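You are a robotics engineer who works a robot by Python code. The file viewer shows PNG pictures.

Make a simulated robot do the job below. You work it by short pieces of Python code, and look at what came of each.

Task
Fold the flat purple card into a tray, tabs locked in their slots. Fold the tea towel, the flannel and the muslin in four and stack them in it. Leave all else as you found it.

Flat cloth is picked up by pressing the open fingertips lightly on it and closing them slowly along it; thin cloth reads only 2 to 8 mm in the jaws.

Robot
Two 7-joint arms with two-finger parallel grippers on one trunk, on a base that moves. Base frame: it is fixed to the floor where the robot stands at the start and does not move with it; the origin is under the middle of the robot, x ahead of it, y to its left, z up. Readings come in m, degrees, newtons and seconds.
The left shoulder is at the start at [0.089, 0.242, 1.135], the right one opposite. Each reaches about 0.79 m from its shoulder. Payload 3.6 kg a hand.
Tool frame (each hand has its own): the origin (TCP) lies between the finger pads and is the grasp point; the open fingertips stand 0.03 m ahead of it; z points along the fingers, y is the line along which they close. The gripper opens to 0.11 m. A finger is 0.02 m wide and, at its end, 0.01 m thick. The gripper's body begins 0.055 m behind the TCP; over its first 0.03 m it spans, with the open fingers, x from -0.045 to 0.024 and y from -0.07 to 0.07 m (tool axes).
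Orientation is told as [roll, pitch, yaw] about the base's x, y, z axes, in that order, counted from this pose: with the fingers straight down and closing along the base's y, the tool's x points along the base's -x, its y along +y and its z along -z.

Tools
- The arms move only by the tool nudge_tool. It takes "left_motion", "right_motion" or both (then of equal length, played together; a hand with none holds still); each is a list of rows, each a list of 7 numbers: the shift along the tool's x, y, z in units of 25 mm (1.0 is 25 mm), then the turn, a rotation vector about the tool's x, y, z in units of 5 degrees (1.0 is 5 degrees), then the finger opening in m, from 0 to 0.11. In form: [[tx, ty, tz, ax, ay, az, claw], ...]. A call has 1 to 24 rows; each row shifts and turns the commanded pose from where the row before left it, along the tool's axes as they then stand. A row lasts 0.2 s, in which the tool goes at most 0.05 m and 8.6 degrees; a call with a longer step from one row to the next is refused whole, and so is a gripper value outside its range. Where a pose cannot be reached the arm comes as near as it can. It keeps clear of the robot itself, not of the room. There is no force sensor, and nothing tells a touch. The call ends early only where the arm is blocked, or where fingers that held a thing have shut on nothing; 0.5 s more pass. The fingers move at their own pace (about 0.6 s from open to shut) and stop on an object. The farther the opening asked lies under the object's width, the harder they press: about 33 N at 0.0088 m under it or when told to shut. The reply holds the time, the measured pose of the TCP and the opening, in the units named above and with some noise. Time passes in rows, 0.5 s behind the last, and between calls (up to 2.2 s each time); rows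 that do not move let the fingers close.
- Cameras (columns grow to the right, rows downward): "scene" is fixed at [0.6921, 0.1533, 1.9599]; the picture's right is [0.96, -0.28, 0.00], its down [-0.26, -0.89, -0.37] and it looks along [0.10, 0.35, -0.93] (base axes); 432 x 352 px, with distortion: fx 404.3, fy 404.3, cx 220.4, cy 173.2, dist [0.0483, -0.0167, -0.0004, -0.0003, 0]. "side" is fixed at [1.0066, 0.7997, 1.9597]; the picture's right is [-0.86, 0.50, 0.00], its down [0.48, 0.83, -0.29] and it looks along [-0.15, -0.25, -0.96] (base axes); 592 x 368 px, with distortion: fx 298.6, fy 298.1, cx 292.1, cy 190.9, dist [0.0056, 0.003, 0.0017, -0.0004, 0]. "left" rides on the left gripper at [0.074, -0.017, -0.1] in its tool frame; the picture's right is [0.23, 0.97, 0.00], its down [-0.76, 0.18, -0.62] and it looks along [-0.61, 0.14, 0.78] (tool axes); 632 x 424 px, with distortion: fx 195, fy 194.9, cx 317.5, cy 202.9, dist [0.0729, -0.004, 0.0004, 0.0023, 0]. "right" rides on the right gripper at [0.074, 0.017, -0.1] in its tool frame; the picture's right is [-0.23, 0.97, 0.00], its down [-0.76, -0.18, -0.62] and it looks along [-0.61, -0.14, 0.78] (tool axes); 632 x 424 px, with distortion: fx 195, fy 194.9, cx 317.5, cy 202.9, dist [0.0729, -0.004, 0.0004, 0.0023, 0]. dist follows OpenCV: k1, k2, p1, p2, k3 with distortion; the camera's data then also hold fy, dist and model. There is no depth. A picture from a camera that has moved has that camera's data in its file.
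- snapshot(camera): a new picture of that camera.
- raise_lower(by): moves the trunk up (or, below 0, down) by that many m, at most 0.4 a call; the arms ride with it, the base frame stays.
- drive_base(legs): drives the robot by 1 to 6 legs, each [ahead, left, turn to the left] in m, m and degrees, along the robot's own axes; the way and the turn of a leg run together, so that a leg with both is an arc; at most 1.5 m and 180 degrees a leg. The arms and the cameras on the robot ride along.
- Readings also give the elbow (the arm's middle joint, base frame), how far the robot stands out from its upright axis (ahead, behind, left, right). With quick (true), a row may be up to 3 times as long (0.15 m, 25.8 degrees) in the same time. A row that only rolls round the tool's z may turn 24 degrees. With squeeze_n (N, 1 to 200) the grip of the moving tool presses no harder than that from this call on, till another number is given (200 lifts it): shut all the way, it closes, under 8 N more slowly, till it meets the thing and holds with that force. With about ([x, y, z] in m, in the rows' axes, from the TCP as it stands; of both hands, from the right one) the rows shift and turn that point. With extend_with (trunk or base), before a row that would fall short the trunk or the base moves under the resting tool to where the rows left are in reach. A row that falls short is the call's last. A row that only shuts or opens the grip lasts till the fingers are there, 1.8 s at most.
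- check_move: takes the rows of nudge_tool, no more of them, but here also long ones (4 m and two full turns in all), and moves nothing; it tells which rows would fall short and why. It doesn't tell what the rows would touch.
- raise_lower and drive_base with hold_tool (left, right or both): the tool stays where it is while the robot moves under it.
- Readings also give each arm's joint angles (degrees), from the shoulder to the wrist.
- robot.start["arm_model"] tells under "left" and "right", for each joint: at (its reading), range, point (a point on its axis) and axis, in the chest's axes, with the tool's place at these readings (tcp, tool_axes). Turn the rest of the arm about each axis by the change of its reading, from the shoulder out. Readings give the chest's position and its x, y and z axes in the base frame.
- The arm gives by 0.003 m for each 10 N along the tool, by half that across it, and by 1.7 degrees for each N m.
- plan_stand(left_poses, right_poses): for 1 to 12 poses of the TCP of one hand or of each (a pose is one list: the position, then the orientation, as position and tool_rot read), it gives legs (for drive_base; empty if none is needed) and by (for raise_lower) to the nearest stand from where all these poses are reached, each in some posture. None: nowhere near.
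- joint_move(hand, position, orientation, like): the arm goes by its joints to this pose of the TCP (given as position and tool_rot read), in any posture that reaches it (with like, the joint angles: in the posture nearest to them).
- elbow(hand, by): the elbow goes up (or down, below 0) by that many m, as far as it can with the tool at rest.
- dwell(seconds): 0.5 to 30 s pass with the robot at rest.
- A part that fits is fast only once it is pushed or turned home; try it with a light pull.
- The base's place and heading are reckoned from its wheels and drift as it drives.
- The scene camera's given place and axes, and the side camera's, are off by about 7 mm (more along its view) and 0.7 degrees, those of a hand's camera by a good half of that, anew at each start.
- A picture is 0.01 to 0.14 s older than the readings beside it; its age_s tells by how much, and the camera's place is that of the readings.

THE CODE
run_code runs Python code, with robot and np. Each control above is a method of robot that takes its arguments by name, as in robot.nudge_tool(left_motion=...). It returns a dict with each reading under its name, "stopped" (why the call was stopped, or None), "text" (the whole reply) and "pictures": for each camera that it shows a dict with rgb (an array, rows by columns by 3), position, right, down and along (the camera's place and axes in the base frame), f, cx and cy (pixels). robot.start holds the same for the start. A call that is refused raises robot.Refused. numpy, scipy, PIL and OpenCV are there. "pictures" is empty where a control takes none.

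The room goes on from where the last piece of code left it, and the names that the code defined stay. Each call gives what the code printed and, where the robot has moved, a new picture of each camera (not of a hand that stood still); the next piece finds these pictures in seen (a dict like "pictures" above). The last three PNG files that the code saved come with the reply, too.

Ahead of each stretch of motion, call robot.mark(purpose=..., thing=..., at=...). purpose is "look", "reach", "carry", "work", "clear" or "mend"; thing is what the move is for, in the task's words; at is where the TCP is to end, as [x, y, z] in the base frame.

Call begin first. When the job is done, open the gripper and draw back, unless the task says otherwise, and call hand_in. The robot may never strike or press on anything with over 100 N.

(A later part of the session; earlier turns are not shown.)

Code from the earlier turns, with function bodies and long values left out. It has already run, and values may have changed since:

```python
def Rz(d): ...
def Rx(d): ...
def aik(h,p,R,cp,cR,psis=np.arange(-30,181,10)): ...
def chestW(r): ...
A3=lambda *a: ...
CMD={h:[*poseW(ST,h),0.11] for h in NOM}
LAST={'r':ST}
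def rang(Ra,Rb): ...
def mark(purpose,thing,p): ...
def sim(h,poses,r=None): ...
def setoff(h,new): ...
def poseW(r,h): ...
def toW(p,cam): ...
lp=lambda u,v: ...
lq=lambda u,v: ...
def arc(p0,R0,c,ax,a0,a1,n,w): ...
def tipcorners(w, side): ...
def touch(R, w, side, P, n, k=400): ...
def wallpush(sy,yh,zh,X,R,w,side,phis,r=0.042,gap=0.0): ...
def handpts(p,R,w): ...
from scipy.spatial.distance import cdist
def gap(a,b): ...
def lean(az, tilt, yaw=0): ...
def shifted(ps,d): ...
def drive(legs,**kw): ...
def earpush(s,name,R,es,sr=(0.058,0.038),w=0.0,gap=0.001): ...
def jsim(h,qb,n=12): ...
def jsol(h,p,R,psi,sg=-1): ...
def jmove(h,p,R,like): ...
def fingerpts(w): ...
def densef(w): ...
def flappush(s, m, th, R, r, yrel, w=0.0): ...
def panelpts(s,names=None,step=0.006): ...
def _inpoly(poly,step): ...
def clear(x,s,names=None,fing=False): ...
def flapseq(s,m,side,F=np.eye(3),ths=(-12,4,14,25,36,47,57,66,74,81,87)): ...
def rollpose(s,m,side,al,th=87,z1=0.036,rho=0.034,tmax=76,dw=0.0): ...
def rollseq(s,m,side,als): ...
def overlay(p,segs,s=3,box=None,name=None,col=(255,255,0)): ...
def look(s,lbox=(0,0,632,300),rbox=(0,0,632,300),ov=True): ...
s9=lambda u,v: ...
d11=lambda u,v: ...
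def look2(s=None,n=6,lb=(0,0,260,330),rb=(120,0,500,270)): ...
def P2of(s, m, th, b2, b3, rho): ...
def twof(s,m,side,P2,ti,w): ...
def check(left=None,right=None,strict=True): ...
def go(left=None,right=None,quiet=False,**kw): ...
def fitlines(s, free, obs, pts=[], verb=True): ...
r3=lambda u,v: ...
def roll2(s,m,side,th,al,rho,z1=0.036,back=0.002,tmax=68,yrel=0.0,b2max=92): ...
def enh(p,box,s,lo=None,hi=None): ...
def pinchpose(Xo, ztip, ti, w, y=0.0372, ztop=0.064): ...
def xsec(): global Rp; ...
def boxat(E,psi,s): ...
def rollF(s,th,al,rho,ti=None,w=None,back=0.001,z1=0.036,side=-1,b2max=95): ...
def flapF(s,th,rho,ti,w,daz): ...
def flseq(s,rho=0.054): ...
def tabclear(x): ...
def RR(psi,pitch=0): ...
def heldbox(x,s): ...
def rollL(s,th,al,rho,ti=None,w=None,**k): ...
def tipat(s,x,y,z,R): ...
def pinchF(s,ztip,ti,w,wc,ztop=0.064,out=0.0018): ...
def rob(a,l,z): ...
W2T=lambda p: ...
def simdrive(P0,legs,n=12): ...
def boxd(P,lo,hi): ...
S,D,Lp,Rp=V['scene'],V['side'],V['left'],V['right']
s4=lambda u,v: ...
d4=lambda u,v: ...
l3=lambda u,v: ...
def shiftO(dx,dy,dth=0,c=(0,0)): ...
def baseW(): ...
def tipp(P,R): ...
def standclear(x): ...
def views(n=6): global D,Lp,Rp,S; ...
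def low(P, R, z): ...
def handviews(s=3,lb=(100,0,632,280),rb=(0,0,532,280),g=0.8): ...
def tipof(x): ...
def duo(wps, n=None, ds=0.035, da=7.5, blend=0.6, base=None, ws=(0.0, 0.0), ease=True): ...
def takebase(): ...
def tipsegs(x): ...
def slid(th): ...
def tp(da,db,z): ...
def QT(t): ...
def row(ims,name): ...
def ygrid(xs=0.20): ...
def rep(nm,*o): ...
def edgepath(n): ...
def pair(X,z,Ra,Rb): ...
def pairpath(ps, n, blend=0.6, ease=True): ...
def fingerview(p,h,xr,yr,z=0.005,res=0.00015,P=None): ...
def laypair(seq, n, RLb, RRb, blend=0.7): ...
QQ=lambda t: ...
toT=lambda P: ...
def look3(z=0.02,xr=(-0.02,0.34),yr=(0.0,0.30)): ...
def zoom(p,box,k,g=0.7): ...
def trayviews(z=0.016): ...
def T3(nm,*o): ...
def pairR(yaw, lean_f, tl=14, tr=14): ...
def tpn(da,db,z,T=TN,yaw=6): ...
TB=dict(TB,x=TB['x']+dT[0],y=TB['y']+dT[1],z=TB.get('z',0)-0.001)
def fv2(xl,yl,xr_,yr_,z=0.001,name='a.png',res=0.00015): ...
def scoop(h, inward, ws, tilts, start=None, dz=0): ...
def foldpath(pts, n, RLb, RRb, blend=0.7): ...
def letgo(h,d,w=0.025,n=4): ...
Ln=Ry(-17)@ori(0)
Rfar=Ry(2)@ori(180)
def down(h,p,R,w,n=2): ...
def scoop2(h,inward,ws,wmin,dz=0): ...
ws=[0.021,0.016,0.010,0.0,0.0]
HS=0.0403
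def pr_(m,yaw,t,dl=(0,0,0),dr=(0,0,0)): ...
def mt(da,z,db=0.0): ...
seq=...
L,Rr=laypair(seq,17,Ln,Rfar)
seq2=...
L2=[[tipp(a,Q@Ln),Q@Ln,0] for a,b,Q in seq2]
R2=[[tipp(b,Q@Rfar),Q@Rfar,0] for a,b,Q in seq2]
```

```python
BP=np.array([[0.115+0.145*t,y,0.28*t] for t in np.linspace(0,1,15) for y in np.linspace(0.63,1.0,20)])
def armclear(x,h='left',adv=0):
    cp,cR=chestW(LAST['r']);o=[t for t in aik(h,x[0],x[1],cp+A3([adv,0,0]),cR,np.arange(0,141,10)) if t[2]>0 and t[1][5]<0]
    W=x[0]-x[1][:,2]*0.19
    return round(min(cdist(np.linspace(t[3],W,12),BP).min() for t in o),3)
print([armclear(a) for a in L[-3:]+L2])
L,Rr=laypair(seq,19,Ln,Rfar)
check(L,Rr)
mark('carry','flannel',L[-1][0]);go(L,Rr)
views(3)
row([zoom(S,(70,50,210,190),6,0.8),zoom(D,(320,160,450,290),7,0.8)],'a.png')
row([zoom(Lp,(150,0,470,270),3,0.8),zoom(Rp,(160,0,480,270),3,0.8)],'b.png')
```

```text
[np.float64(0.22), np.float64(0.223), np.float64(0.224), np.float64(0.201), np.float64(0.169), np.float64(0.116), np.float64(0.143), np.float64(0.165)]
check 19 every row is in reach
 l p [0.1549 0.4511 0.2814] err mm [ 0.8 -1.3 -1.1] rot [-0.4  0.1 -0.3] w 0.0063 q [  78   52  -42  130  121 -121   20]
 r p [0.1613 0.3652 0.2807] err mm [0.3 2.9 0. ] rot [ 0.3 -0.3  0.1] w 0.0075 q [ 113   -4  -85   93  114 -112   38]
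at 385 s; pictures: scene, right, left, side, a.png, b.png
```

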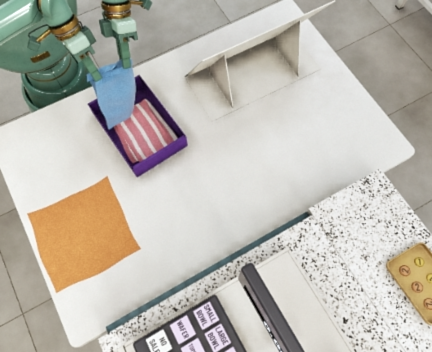

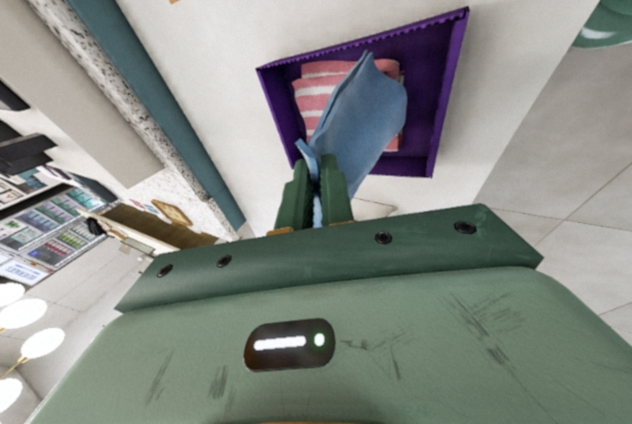

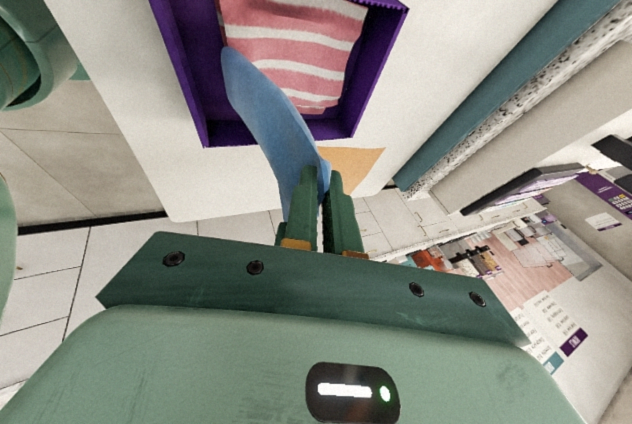

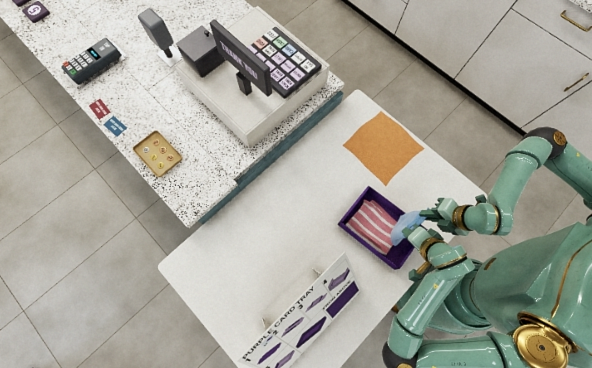

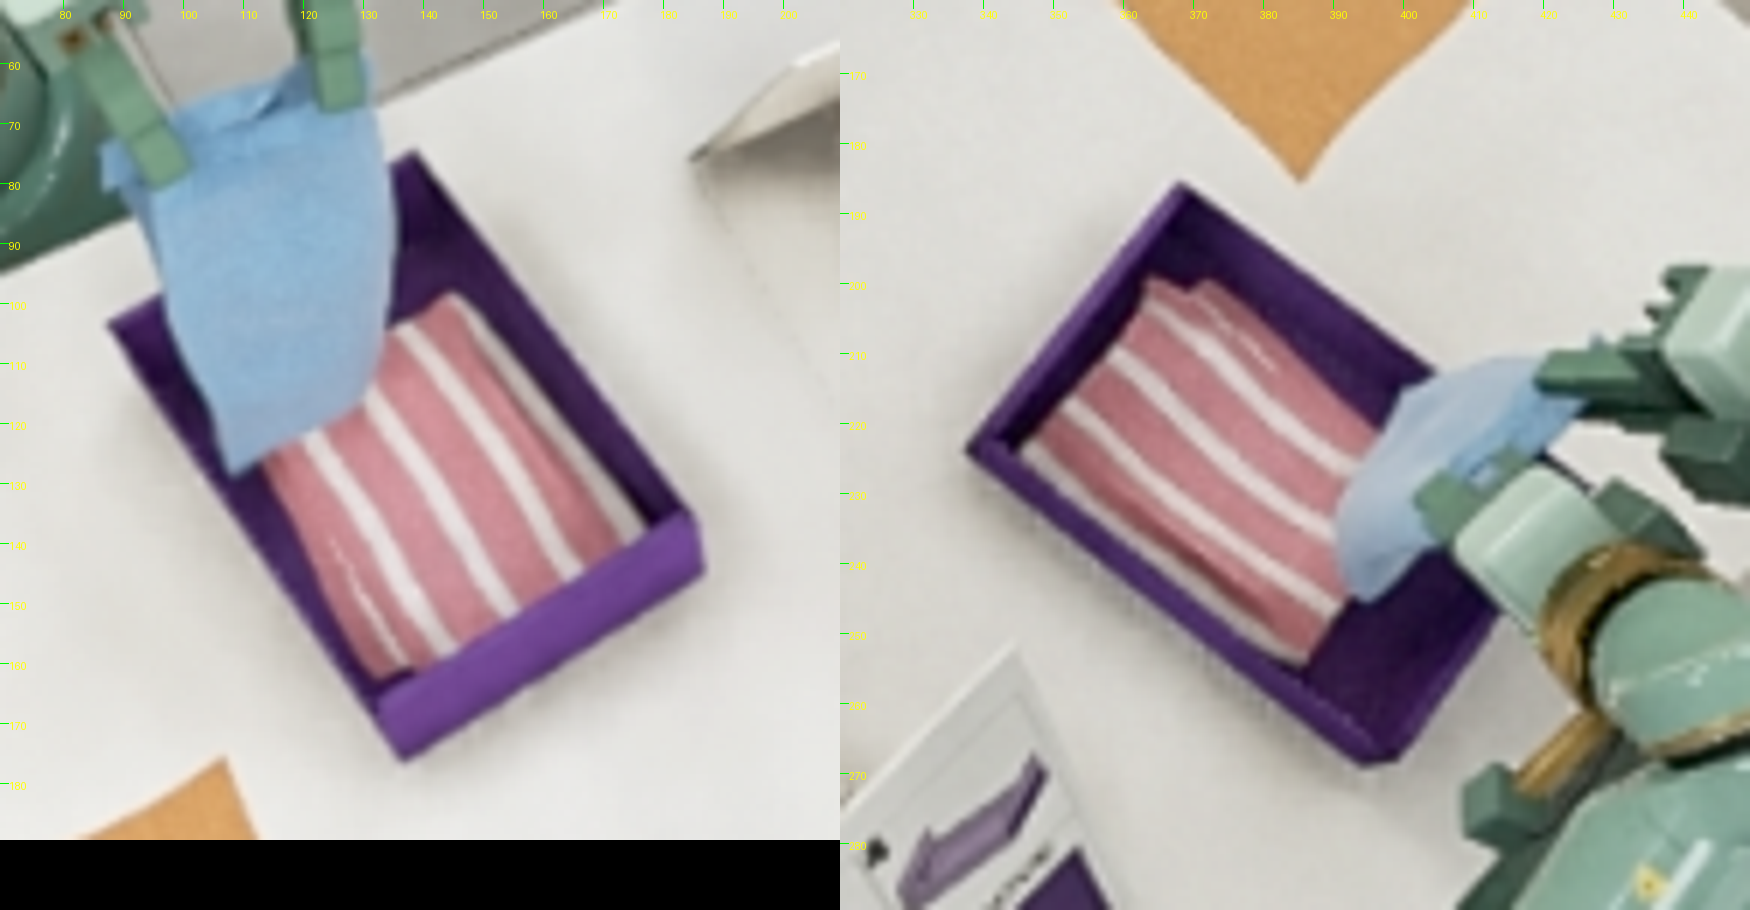

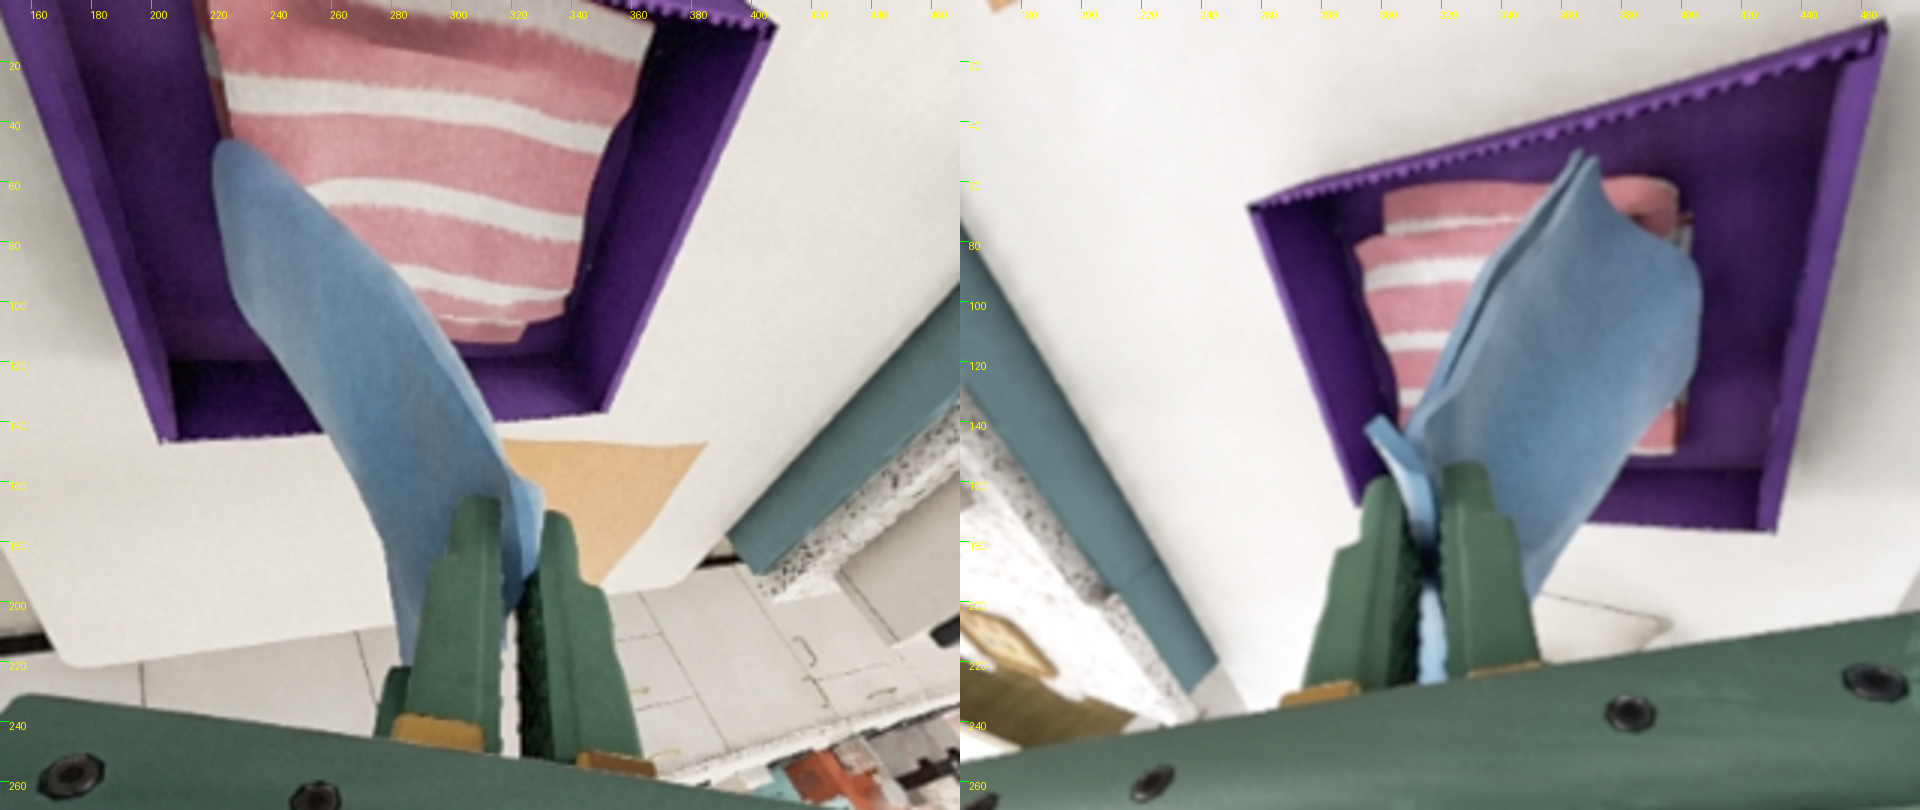

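```python
T3('R corner',(Rp,(368,50)),(S,(108,128.5)))
T3('L corner L-D',(Lp,(224,47)),(D,(394,245)))
T3('L corner L-R',(Lp,(224,47)),(Rp,(404,120)))
T3('L corner L-S',(Lp,(224,47)),(S,(130,114)))
T3('towel near left',(S,(144,98)),(D,(385,254.5)))
T3('towel near left R',(S,(144,98)),(Rp,(398,150)))
T3('towel near right R',(S,(110,119)),(Rp,(398,62)))
T3('towel far right',(Rp,(293,80)),(D,(363,199)))
T3('towel far right L',(Lp,(336,104)),(D,(363,199)))
T3('tray NR',(Rp,(468,8)),(S,(87,103.5)))
T3('tray FR',(Rp,(256,68)),(S,(131,167)),(D,(367,185.5)),(Lp,(352,137)))
T3('tray NL',(Rp,(432,177)),(S,(138,74)))
T3('tray FL',(Lp,(408,8)),(S,(185,136)),(D,(336.5,223.5)))
print(toT(tipof(CMD['left'])),toT(tipof(CMD['right'])))
```

```text
R corner [-0.035 -0.076  0.044] [0.0024 0.0024]
L corner L-D [-0.082  0.024  0.025] [0.0035 0.0035]
L corner L-R [-0.083  0.022  0.029] [0.0003 0.0003]
L corner L-S [-0.078  0.007 -0.015] [0.003 0.003]
towel near left [-0.078  0.074  0.017] [0.0033 0.0033]
towel near left R [-0.076  0.072  0.027] [0.0018 0.0018]
towel near right R [-0.069 -0.055  0.03 ] [0.0019 0.0019]
towel far right [ 0.115 -0.052  0.001] [0.0004 0.0004]
towel far right L [ 0.113 -0.057  0.004] [0.0055 0.0055]
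tray NR [-0.131 -0.088  0.069] [0.0011 0.0011]
tray FR [ 0.131 -0.086  0.07 ] [0.0009 0.0037 0.0073 0.0039]
tray NL [-0.131  0.093  0.074] [0.001 0.001]
tray FL [0.132 0.099 0.06 ] [0.0073 0.0051 0.0115]
[-0.049  0.04   0.256] [-0.051 -0.04   0.253]
at 385 s; pictures: none, as the robot has not moved
```

```python
seq=[pr_(mt(-0.05,0.259,0.004),-84,22,dl=(0,0,0.009),dr=(0,0,-0.002))]
L,Rr=laypair(seq,3,Ln,Rfar)
mark('carry','flannel',L[-1][0]);go(L,Rr)
views(3)
row([zoom(S,(70,50,210,190),6,0.8),zoom(D,(320,160,450,290),7,0.8)],'a.png')
row([zoom(Lp,(150,0,470,270),3,0.8),zoom(Rp,(160,0,480,270),3,0.8)],'b.png')
```

```text
l p [0.1565 0.4552 0.2943] err mm [ 1.5 -1.4 -1.8] rot [-0.2  0.1 -0.3] w 0.0063 q [  82   52  -44  127  127 -123   21]
 r p [0.1623 0.3697 0.2832] err mm [ 0.3  3.3 -0.1] rot [ 0.5 -0.4  0.1] w 0.0075 q [ 113   -5  -84   90  117 -113   36]
at 386 s; pictures: scene, right, left, side, a.png, b.png
```

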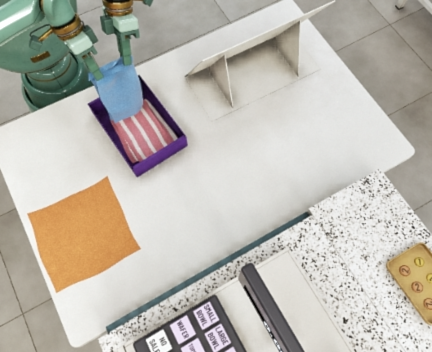

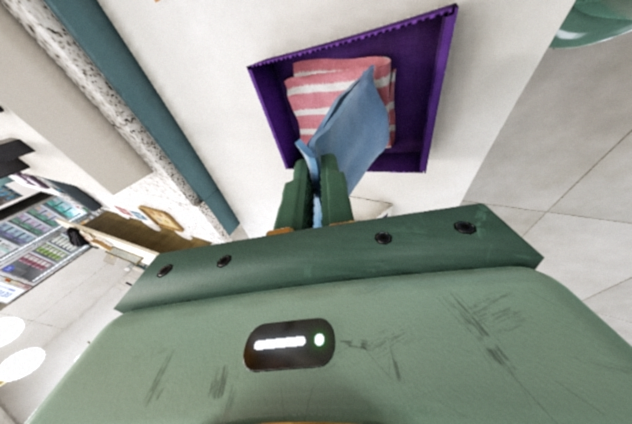

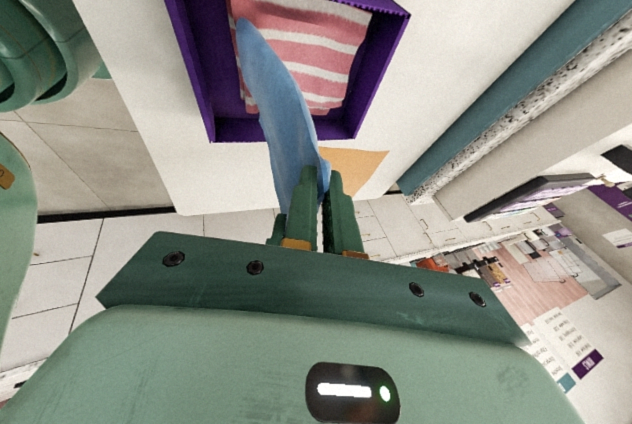

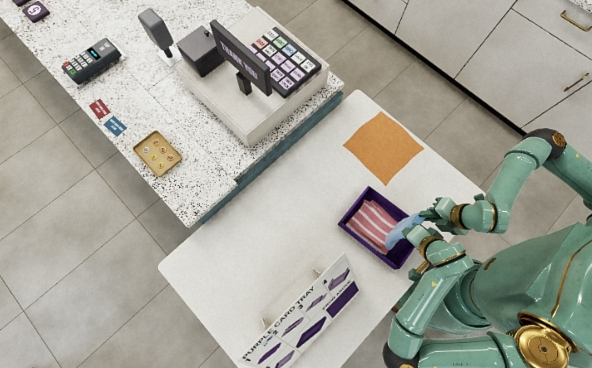

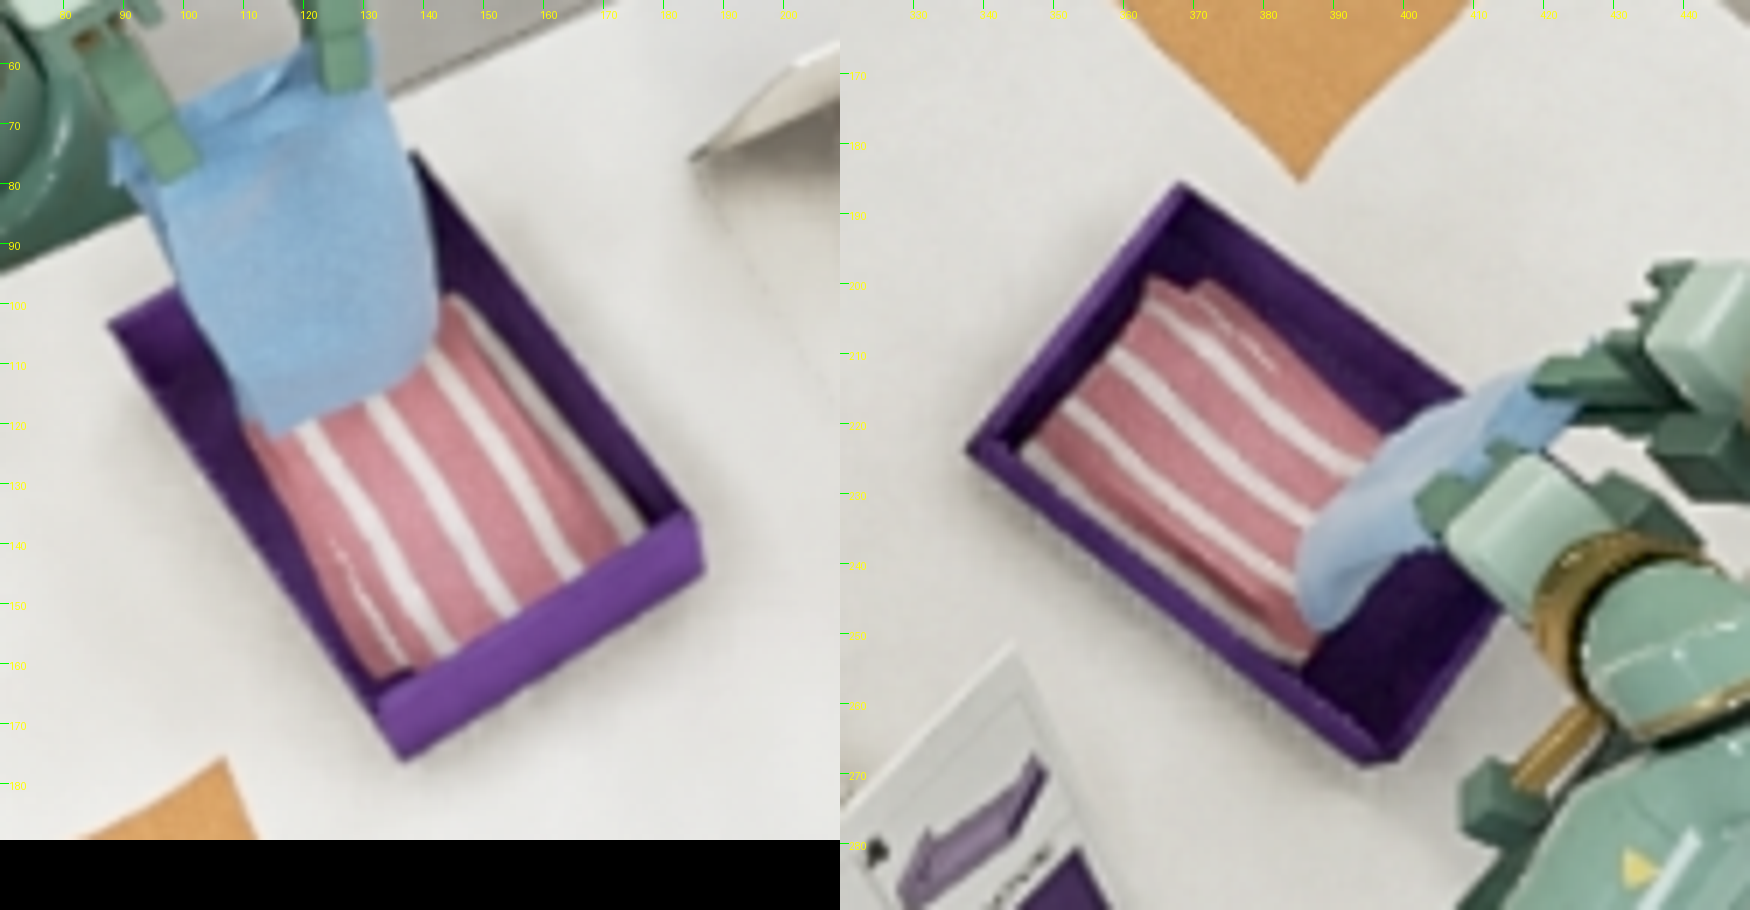

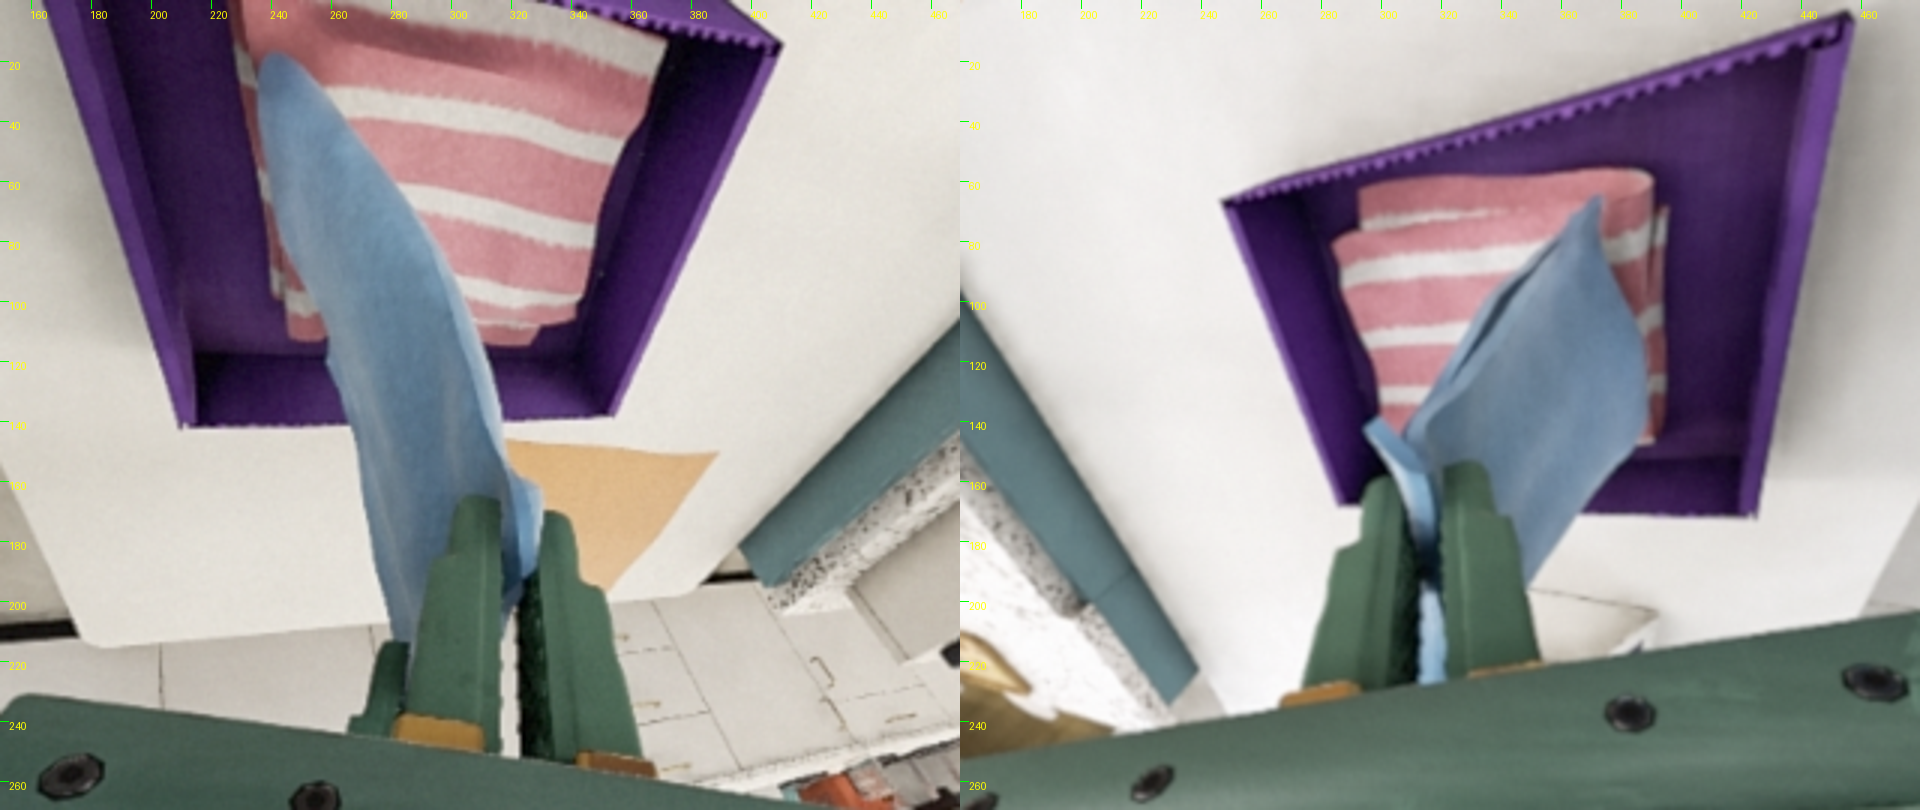

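```python
T3('R corner',(Rp,(373,65)),(S,(114,122)))
T3('L corner L-D',(Lp,(240,18)),(D,(388,250)))
T3('L corner L-R',(Lp,(240,18)),(Rp,(387,142)))
up=0.0055
def lay(m,t,ang):
    # ang: direction of the strip at the hands, 90 = hanging, 0 = trailing towards the robot, 180 = folded back
    d=A3([0,np.cos(np.radians(ang)),np.sin(np.radians(ang))])*up
    return pr_(m,-84,t,dl=d,dr=-d)
seq=[lay(mt(-0.022,0.243,0.003),21,85),lay(mt(0.03,0.197,0.002),18,75),lay(mt(0.088,0.14,0.002),16,80)]
L,Rr=laypair(seq,11,Ln,Rfar)
print([standclear(a) for a in L[-3:]],[armclear(a) for a in L[-2:]])
check(L,Rr)
```

```text
R corner [-0.049 -0.051  0.035] [0.0006 0.0006]
L corner L-D [-0.072  0.057  0.037] [0.0034 0.0034]
L corner L-R [-0.072  0.056  0.045] [0.001 0.001]
[np.float64(0.04), np.float64(0.037), np.float64(0.037)] [np.float64(0.12), np.float64(0.115)]
check 11 every row is in reach
at 386 s; pictures: scene, side
```

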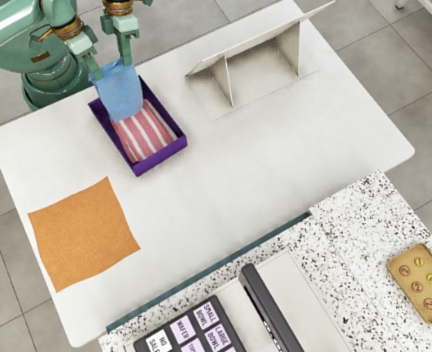

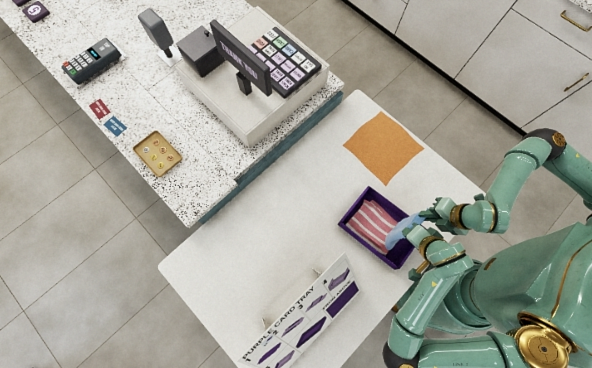

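```python
seq=[lay(mt(-0.012,0.253,0.004),21,85),lay(mt(0.035,0.203,0.004),18,72),lay(mt(0.092,0.138,0.003),17,80)]
L,Rr=laypair(seq,12,Ln,Rfar)
print([standclear(a) for a in L[-3:]])
check(L,Rr)
mark('work','flannel',L[-1][0]);go(L,Rr)
views(3)
row([zoom(S,(70,50,210,190),6,0.8),zoom(D,(320,160,450,290),7,0.8)],'a.png')
row([zoom(Lp,(100,0,420,270),3,0.8),zoom(Rp,(220,0,540,270),3,0.8)],'b.png')
trayviews(0.03)
```

```text
[np.float64(0.04), np.float64(0.036), np.float64(0.036)]
check 12 every row is in reach
 l p [0.3014 0.4694 0.1705] err mm [ 1.7 -1.3 -1.9] rot [-0.4 -0.1 -0.2] w 0.0063 q [  67   34  -38   91  100 -116  -12]
 r p [0.3055 0.3826 0.1595] err mm [ 0.7  2.3 -0.3] rot [-0.  -0.1 -0.1] w 0.0075 q [ 95 -18 -83  41  96 -96  -6]
at 390 s; pictures: scene, right, left, side, a.png, b.png, c.png
```

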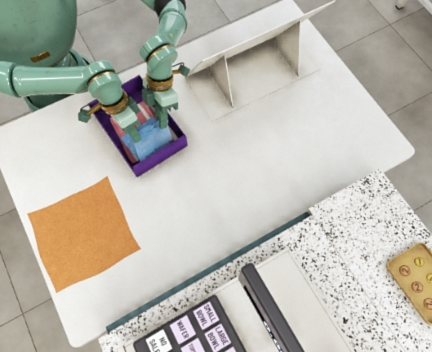

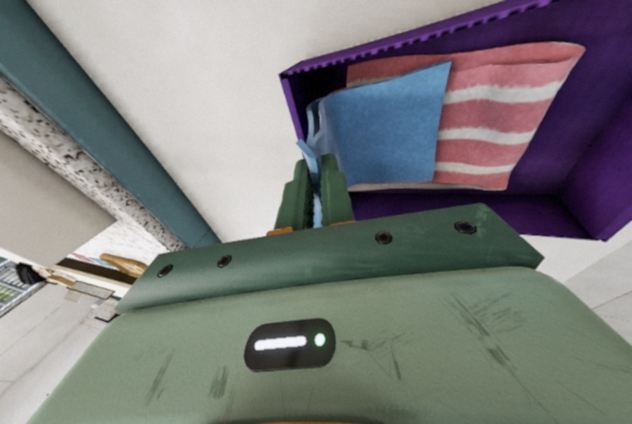

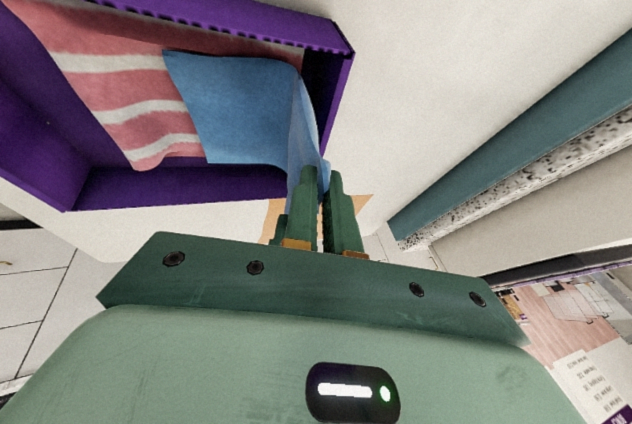

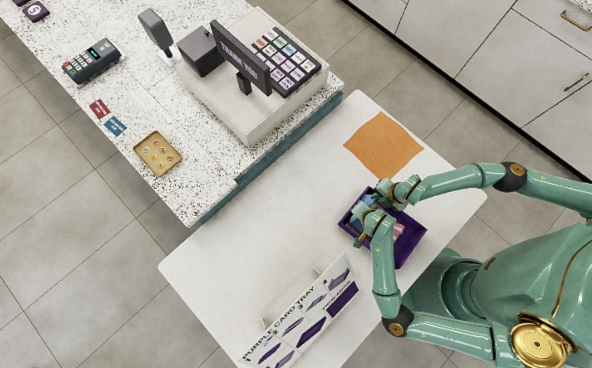

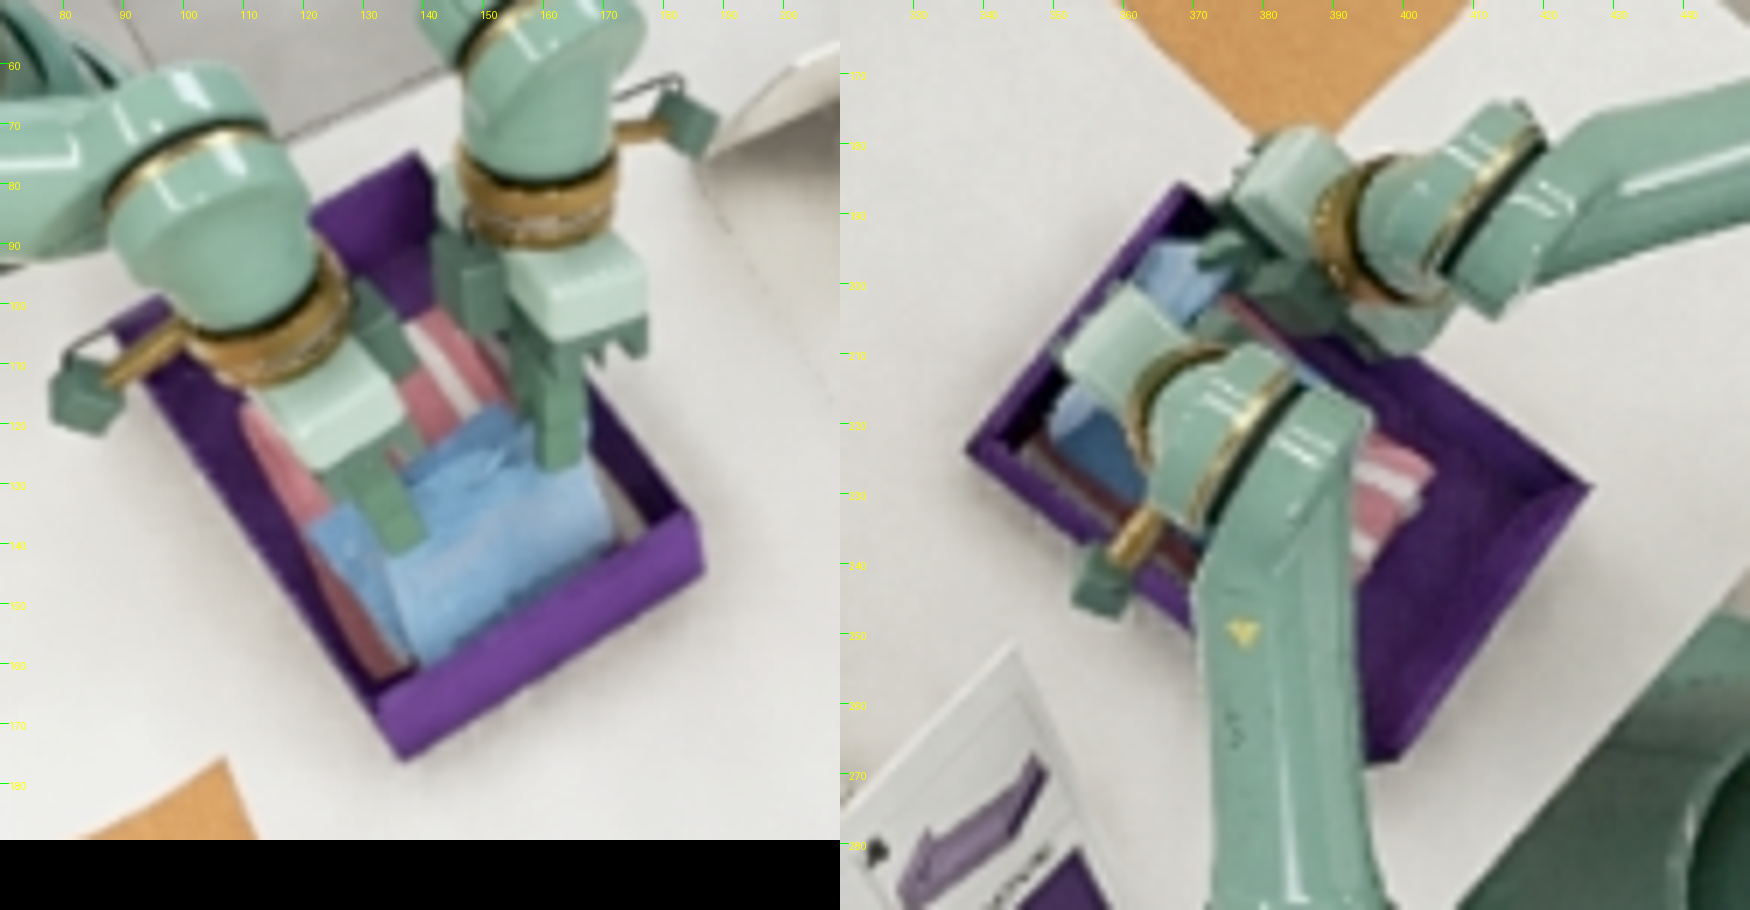

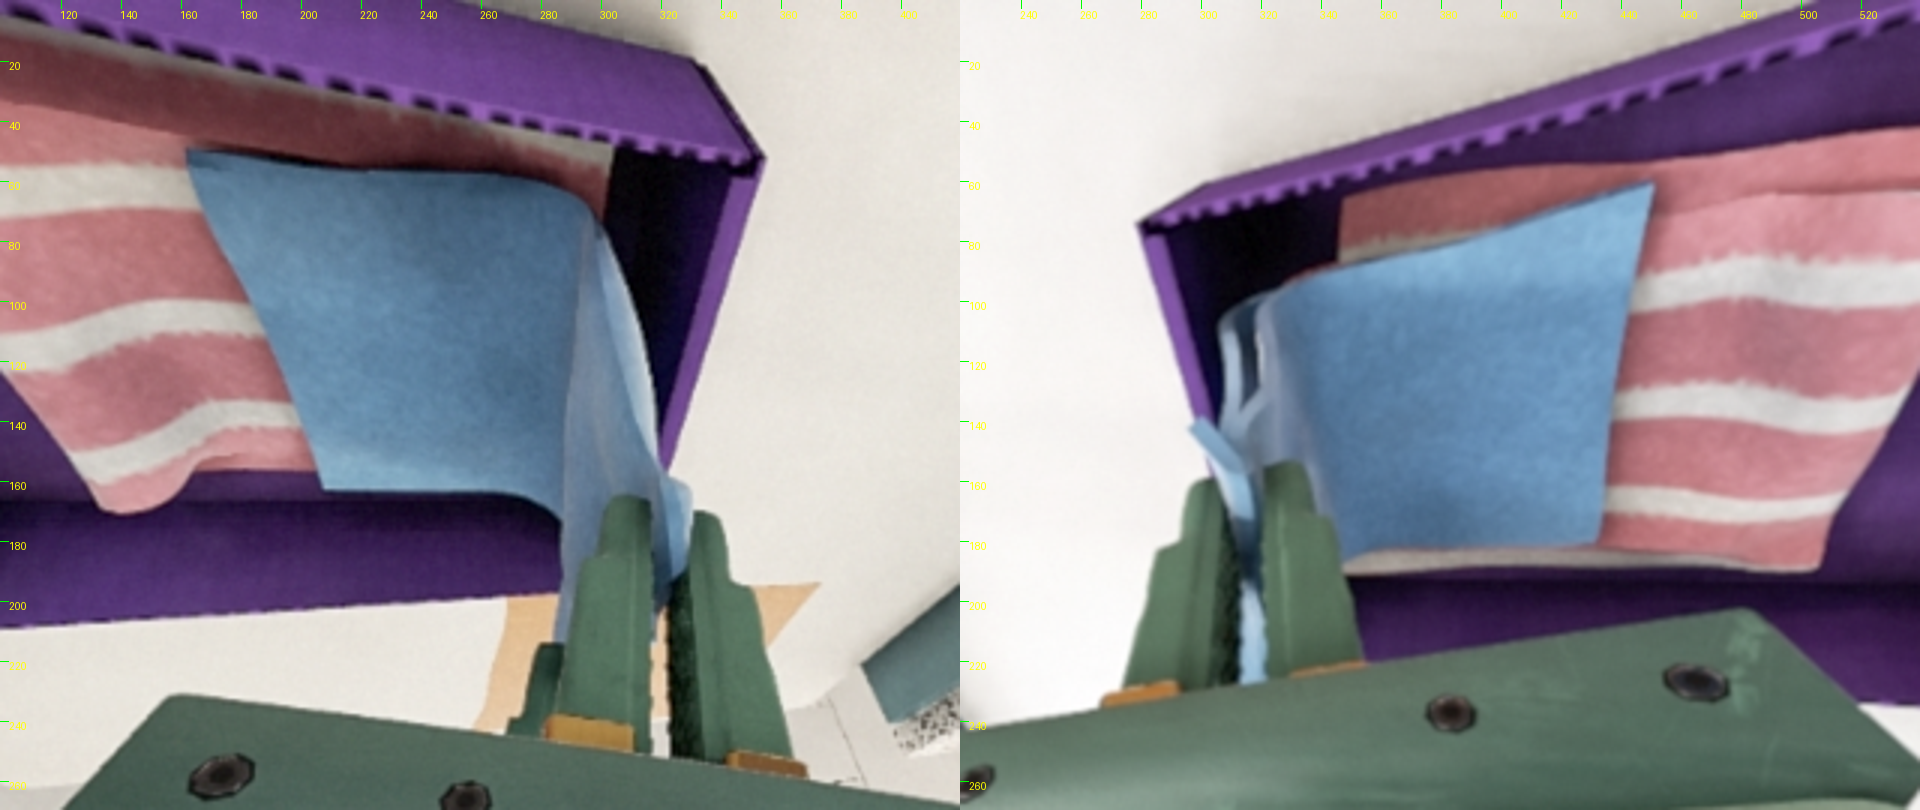

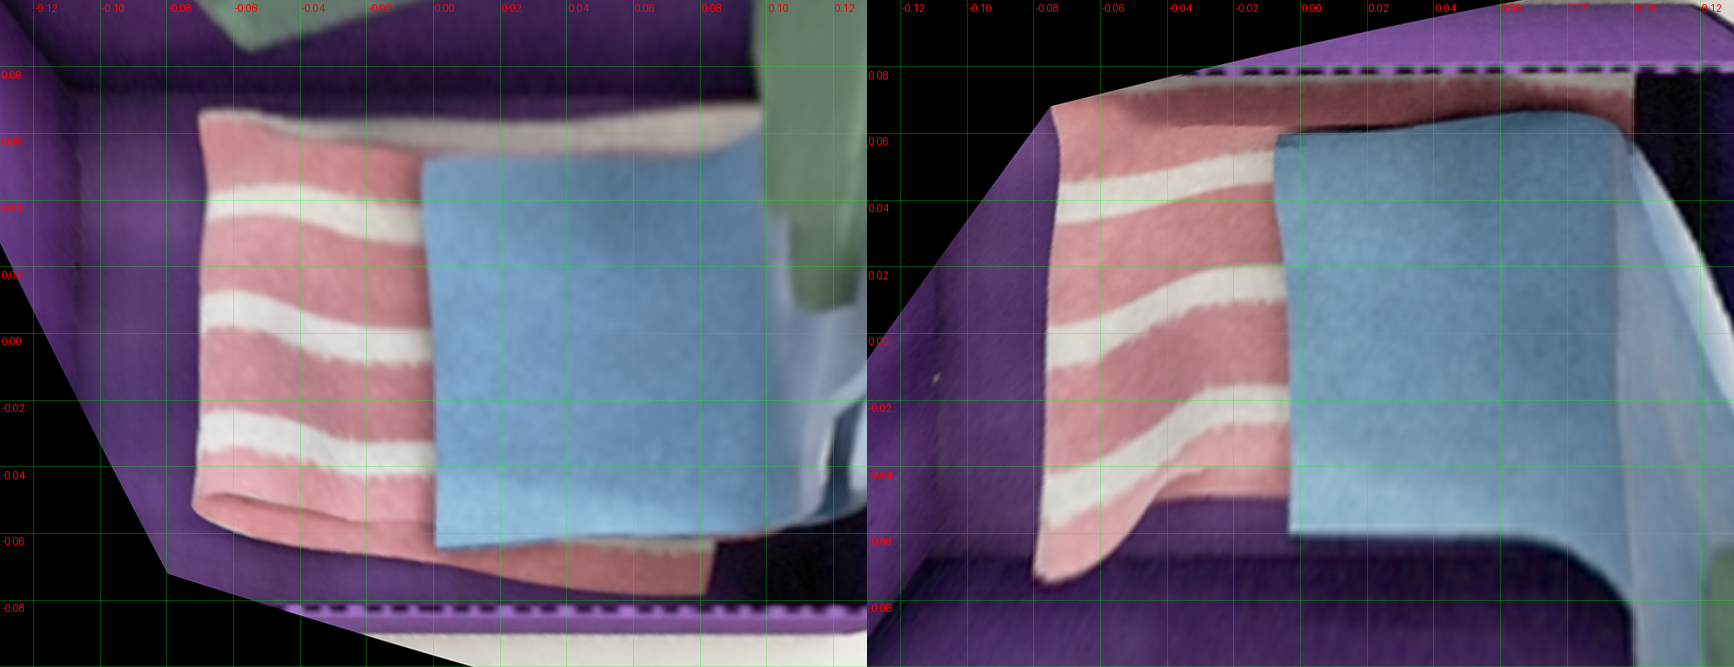

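```python
seq=[lay(mt(0.076,0.118,0.002),22,115),lay(mt(0.054,0.092,0.001),28,145),lay(mt(0.042,0.07,0.0),32,165)]
L,Rr=laypair(seq,8,Ln,Rfar)
print([clear(a,TB,fing=True) for a in L[-1:]+Rr[-1:]],[standclear(a) for a in L])
check(L,Rr)
mark('work','flannel',L[-1][0]);go(L,Rr)
views(3)
row([zoom(S,(70,50,210,190),6,0.8),zoom(D,(320,160,450,290),7,0.8)],'a.png')
row([zoom(Lp,(100,0,420,270),3,0.8),zoom(Rp,(220,0,540,270),3,0.8)],'b.png')
trayviews(0.03)
```

```text
[(0.038, 'body', 'wL'), (0.043, 'tip-1', 'wR')] [np.float64(0.037), np.float64(0.038), np.float64(0.04), np.float64(0.039), np.float64(0.04), np.float64(0.041), np.float64(0.043), np.float64(0.044)]
check 8 every row is in reach
 l p [0.239  0.4599 0.0959] err mm [ 1.8 -1.3 -1.4] rot [-0.   0.4  0.2] w 0.0063 q [ 42  40 -34 116  72 -96 -16]
 r p [0.2548 0.3742 0.0918] err mm [ 0.2  2.1 -0.7] rot [-0.1  0.2  0.2] w 0.0075 q [ 88  -7 -95  75  75 -90  19]
at 392 s; pictures: scene, right, left, side, a.png, b.png, c.png
```

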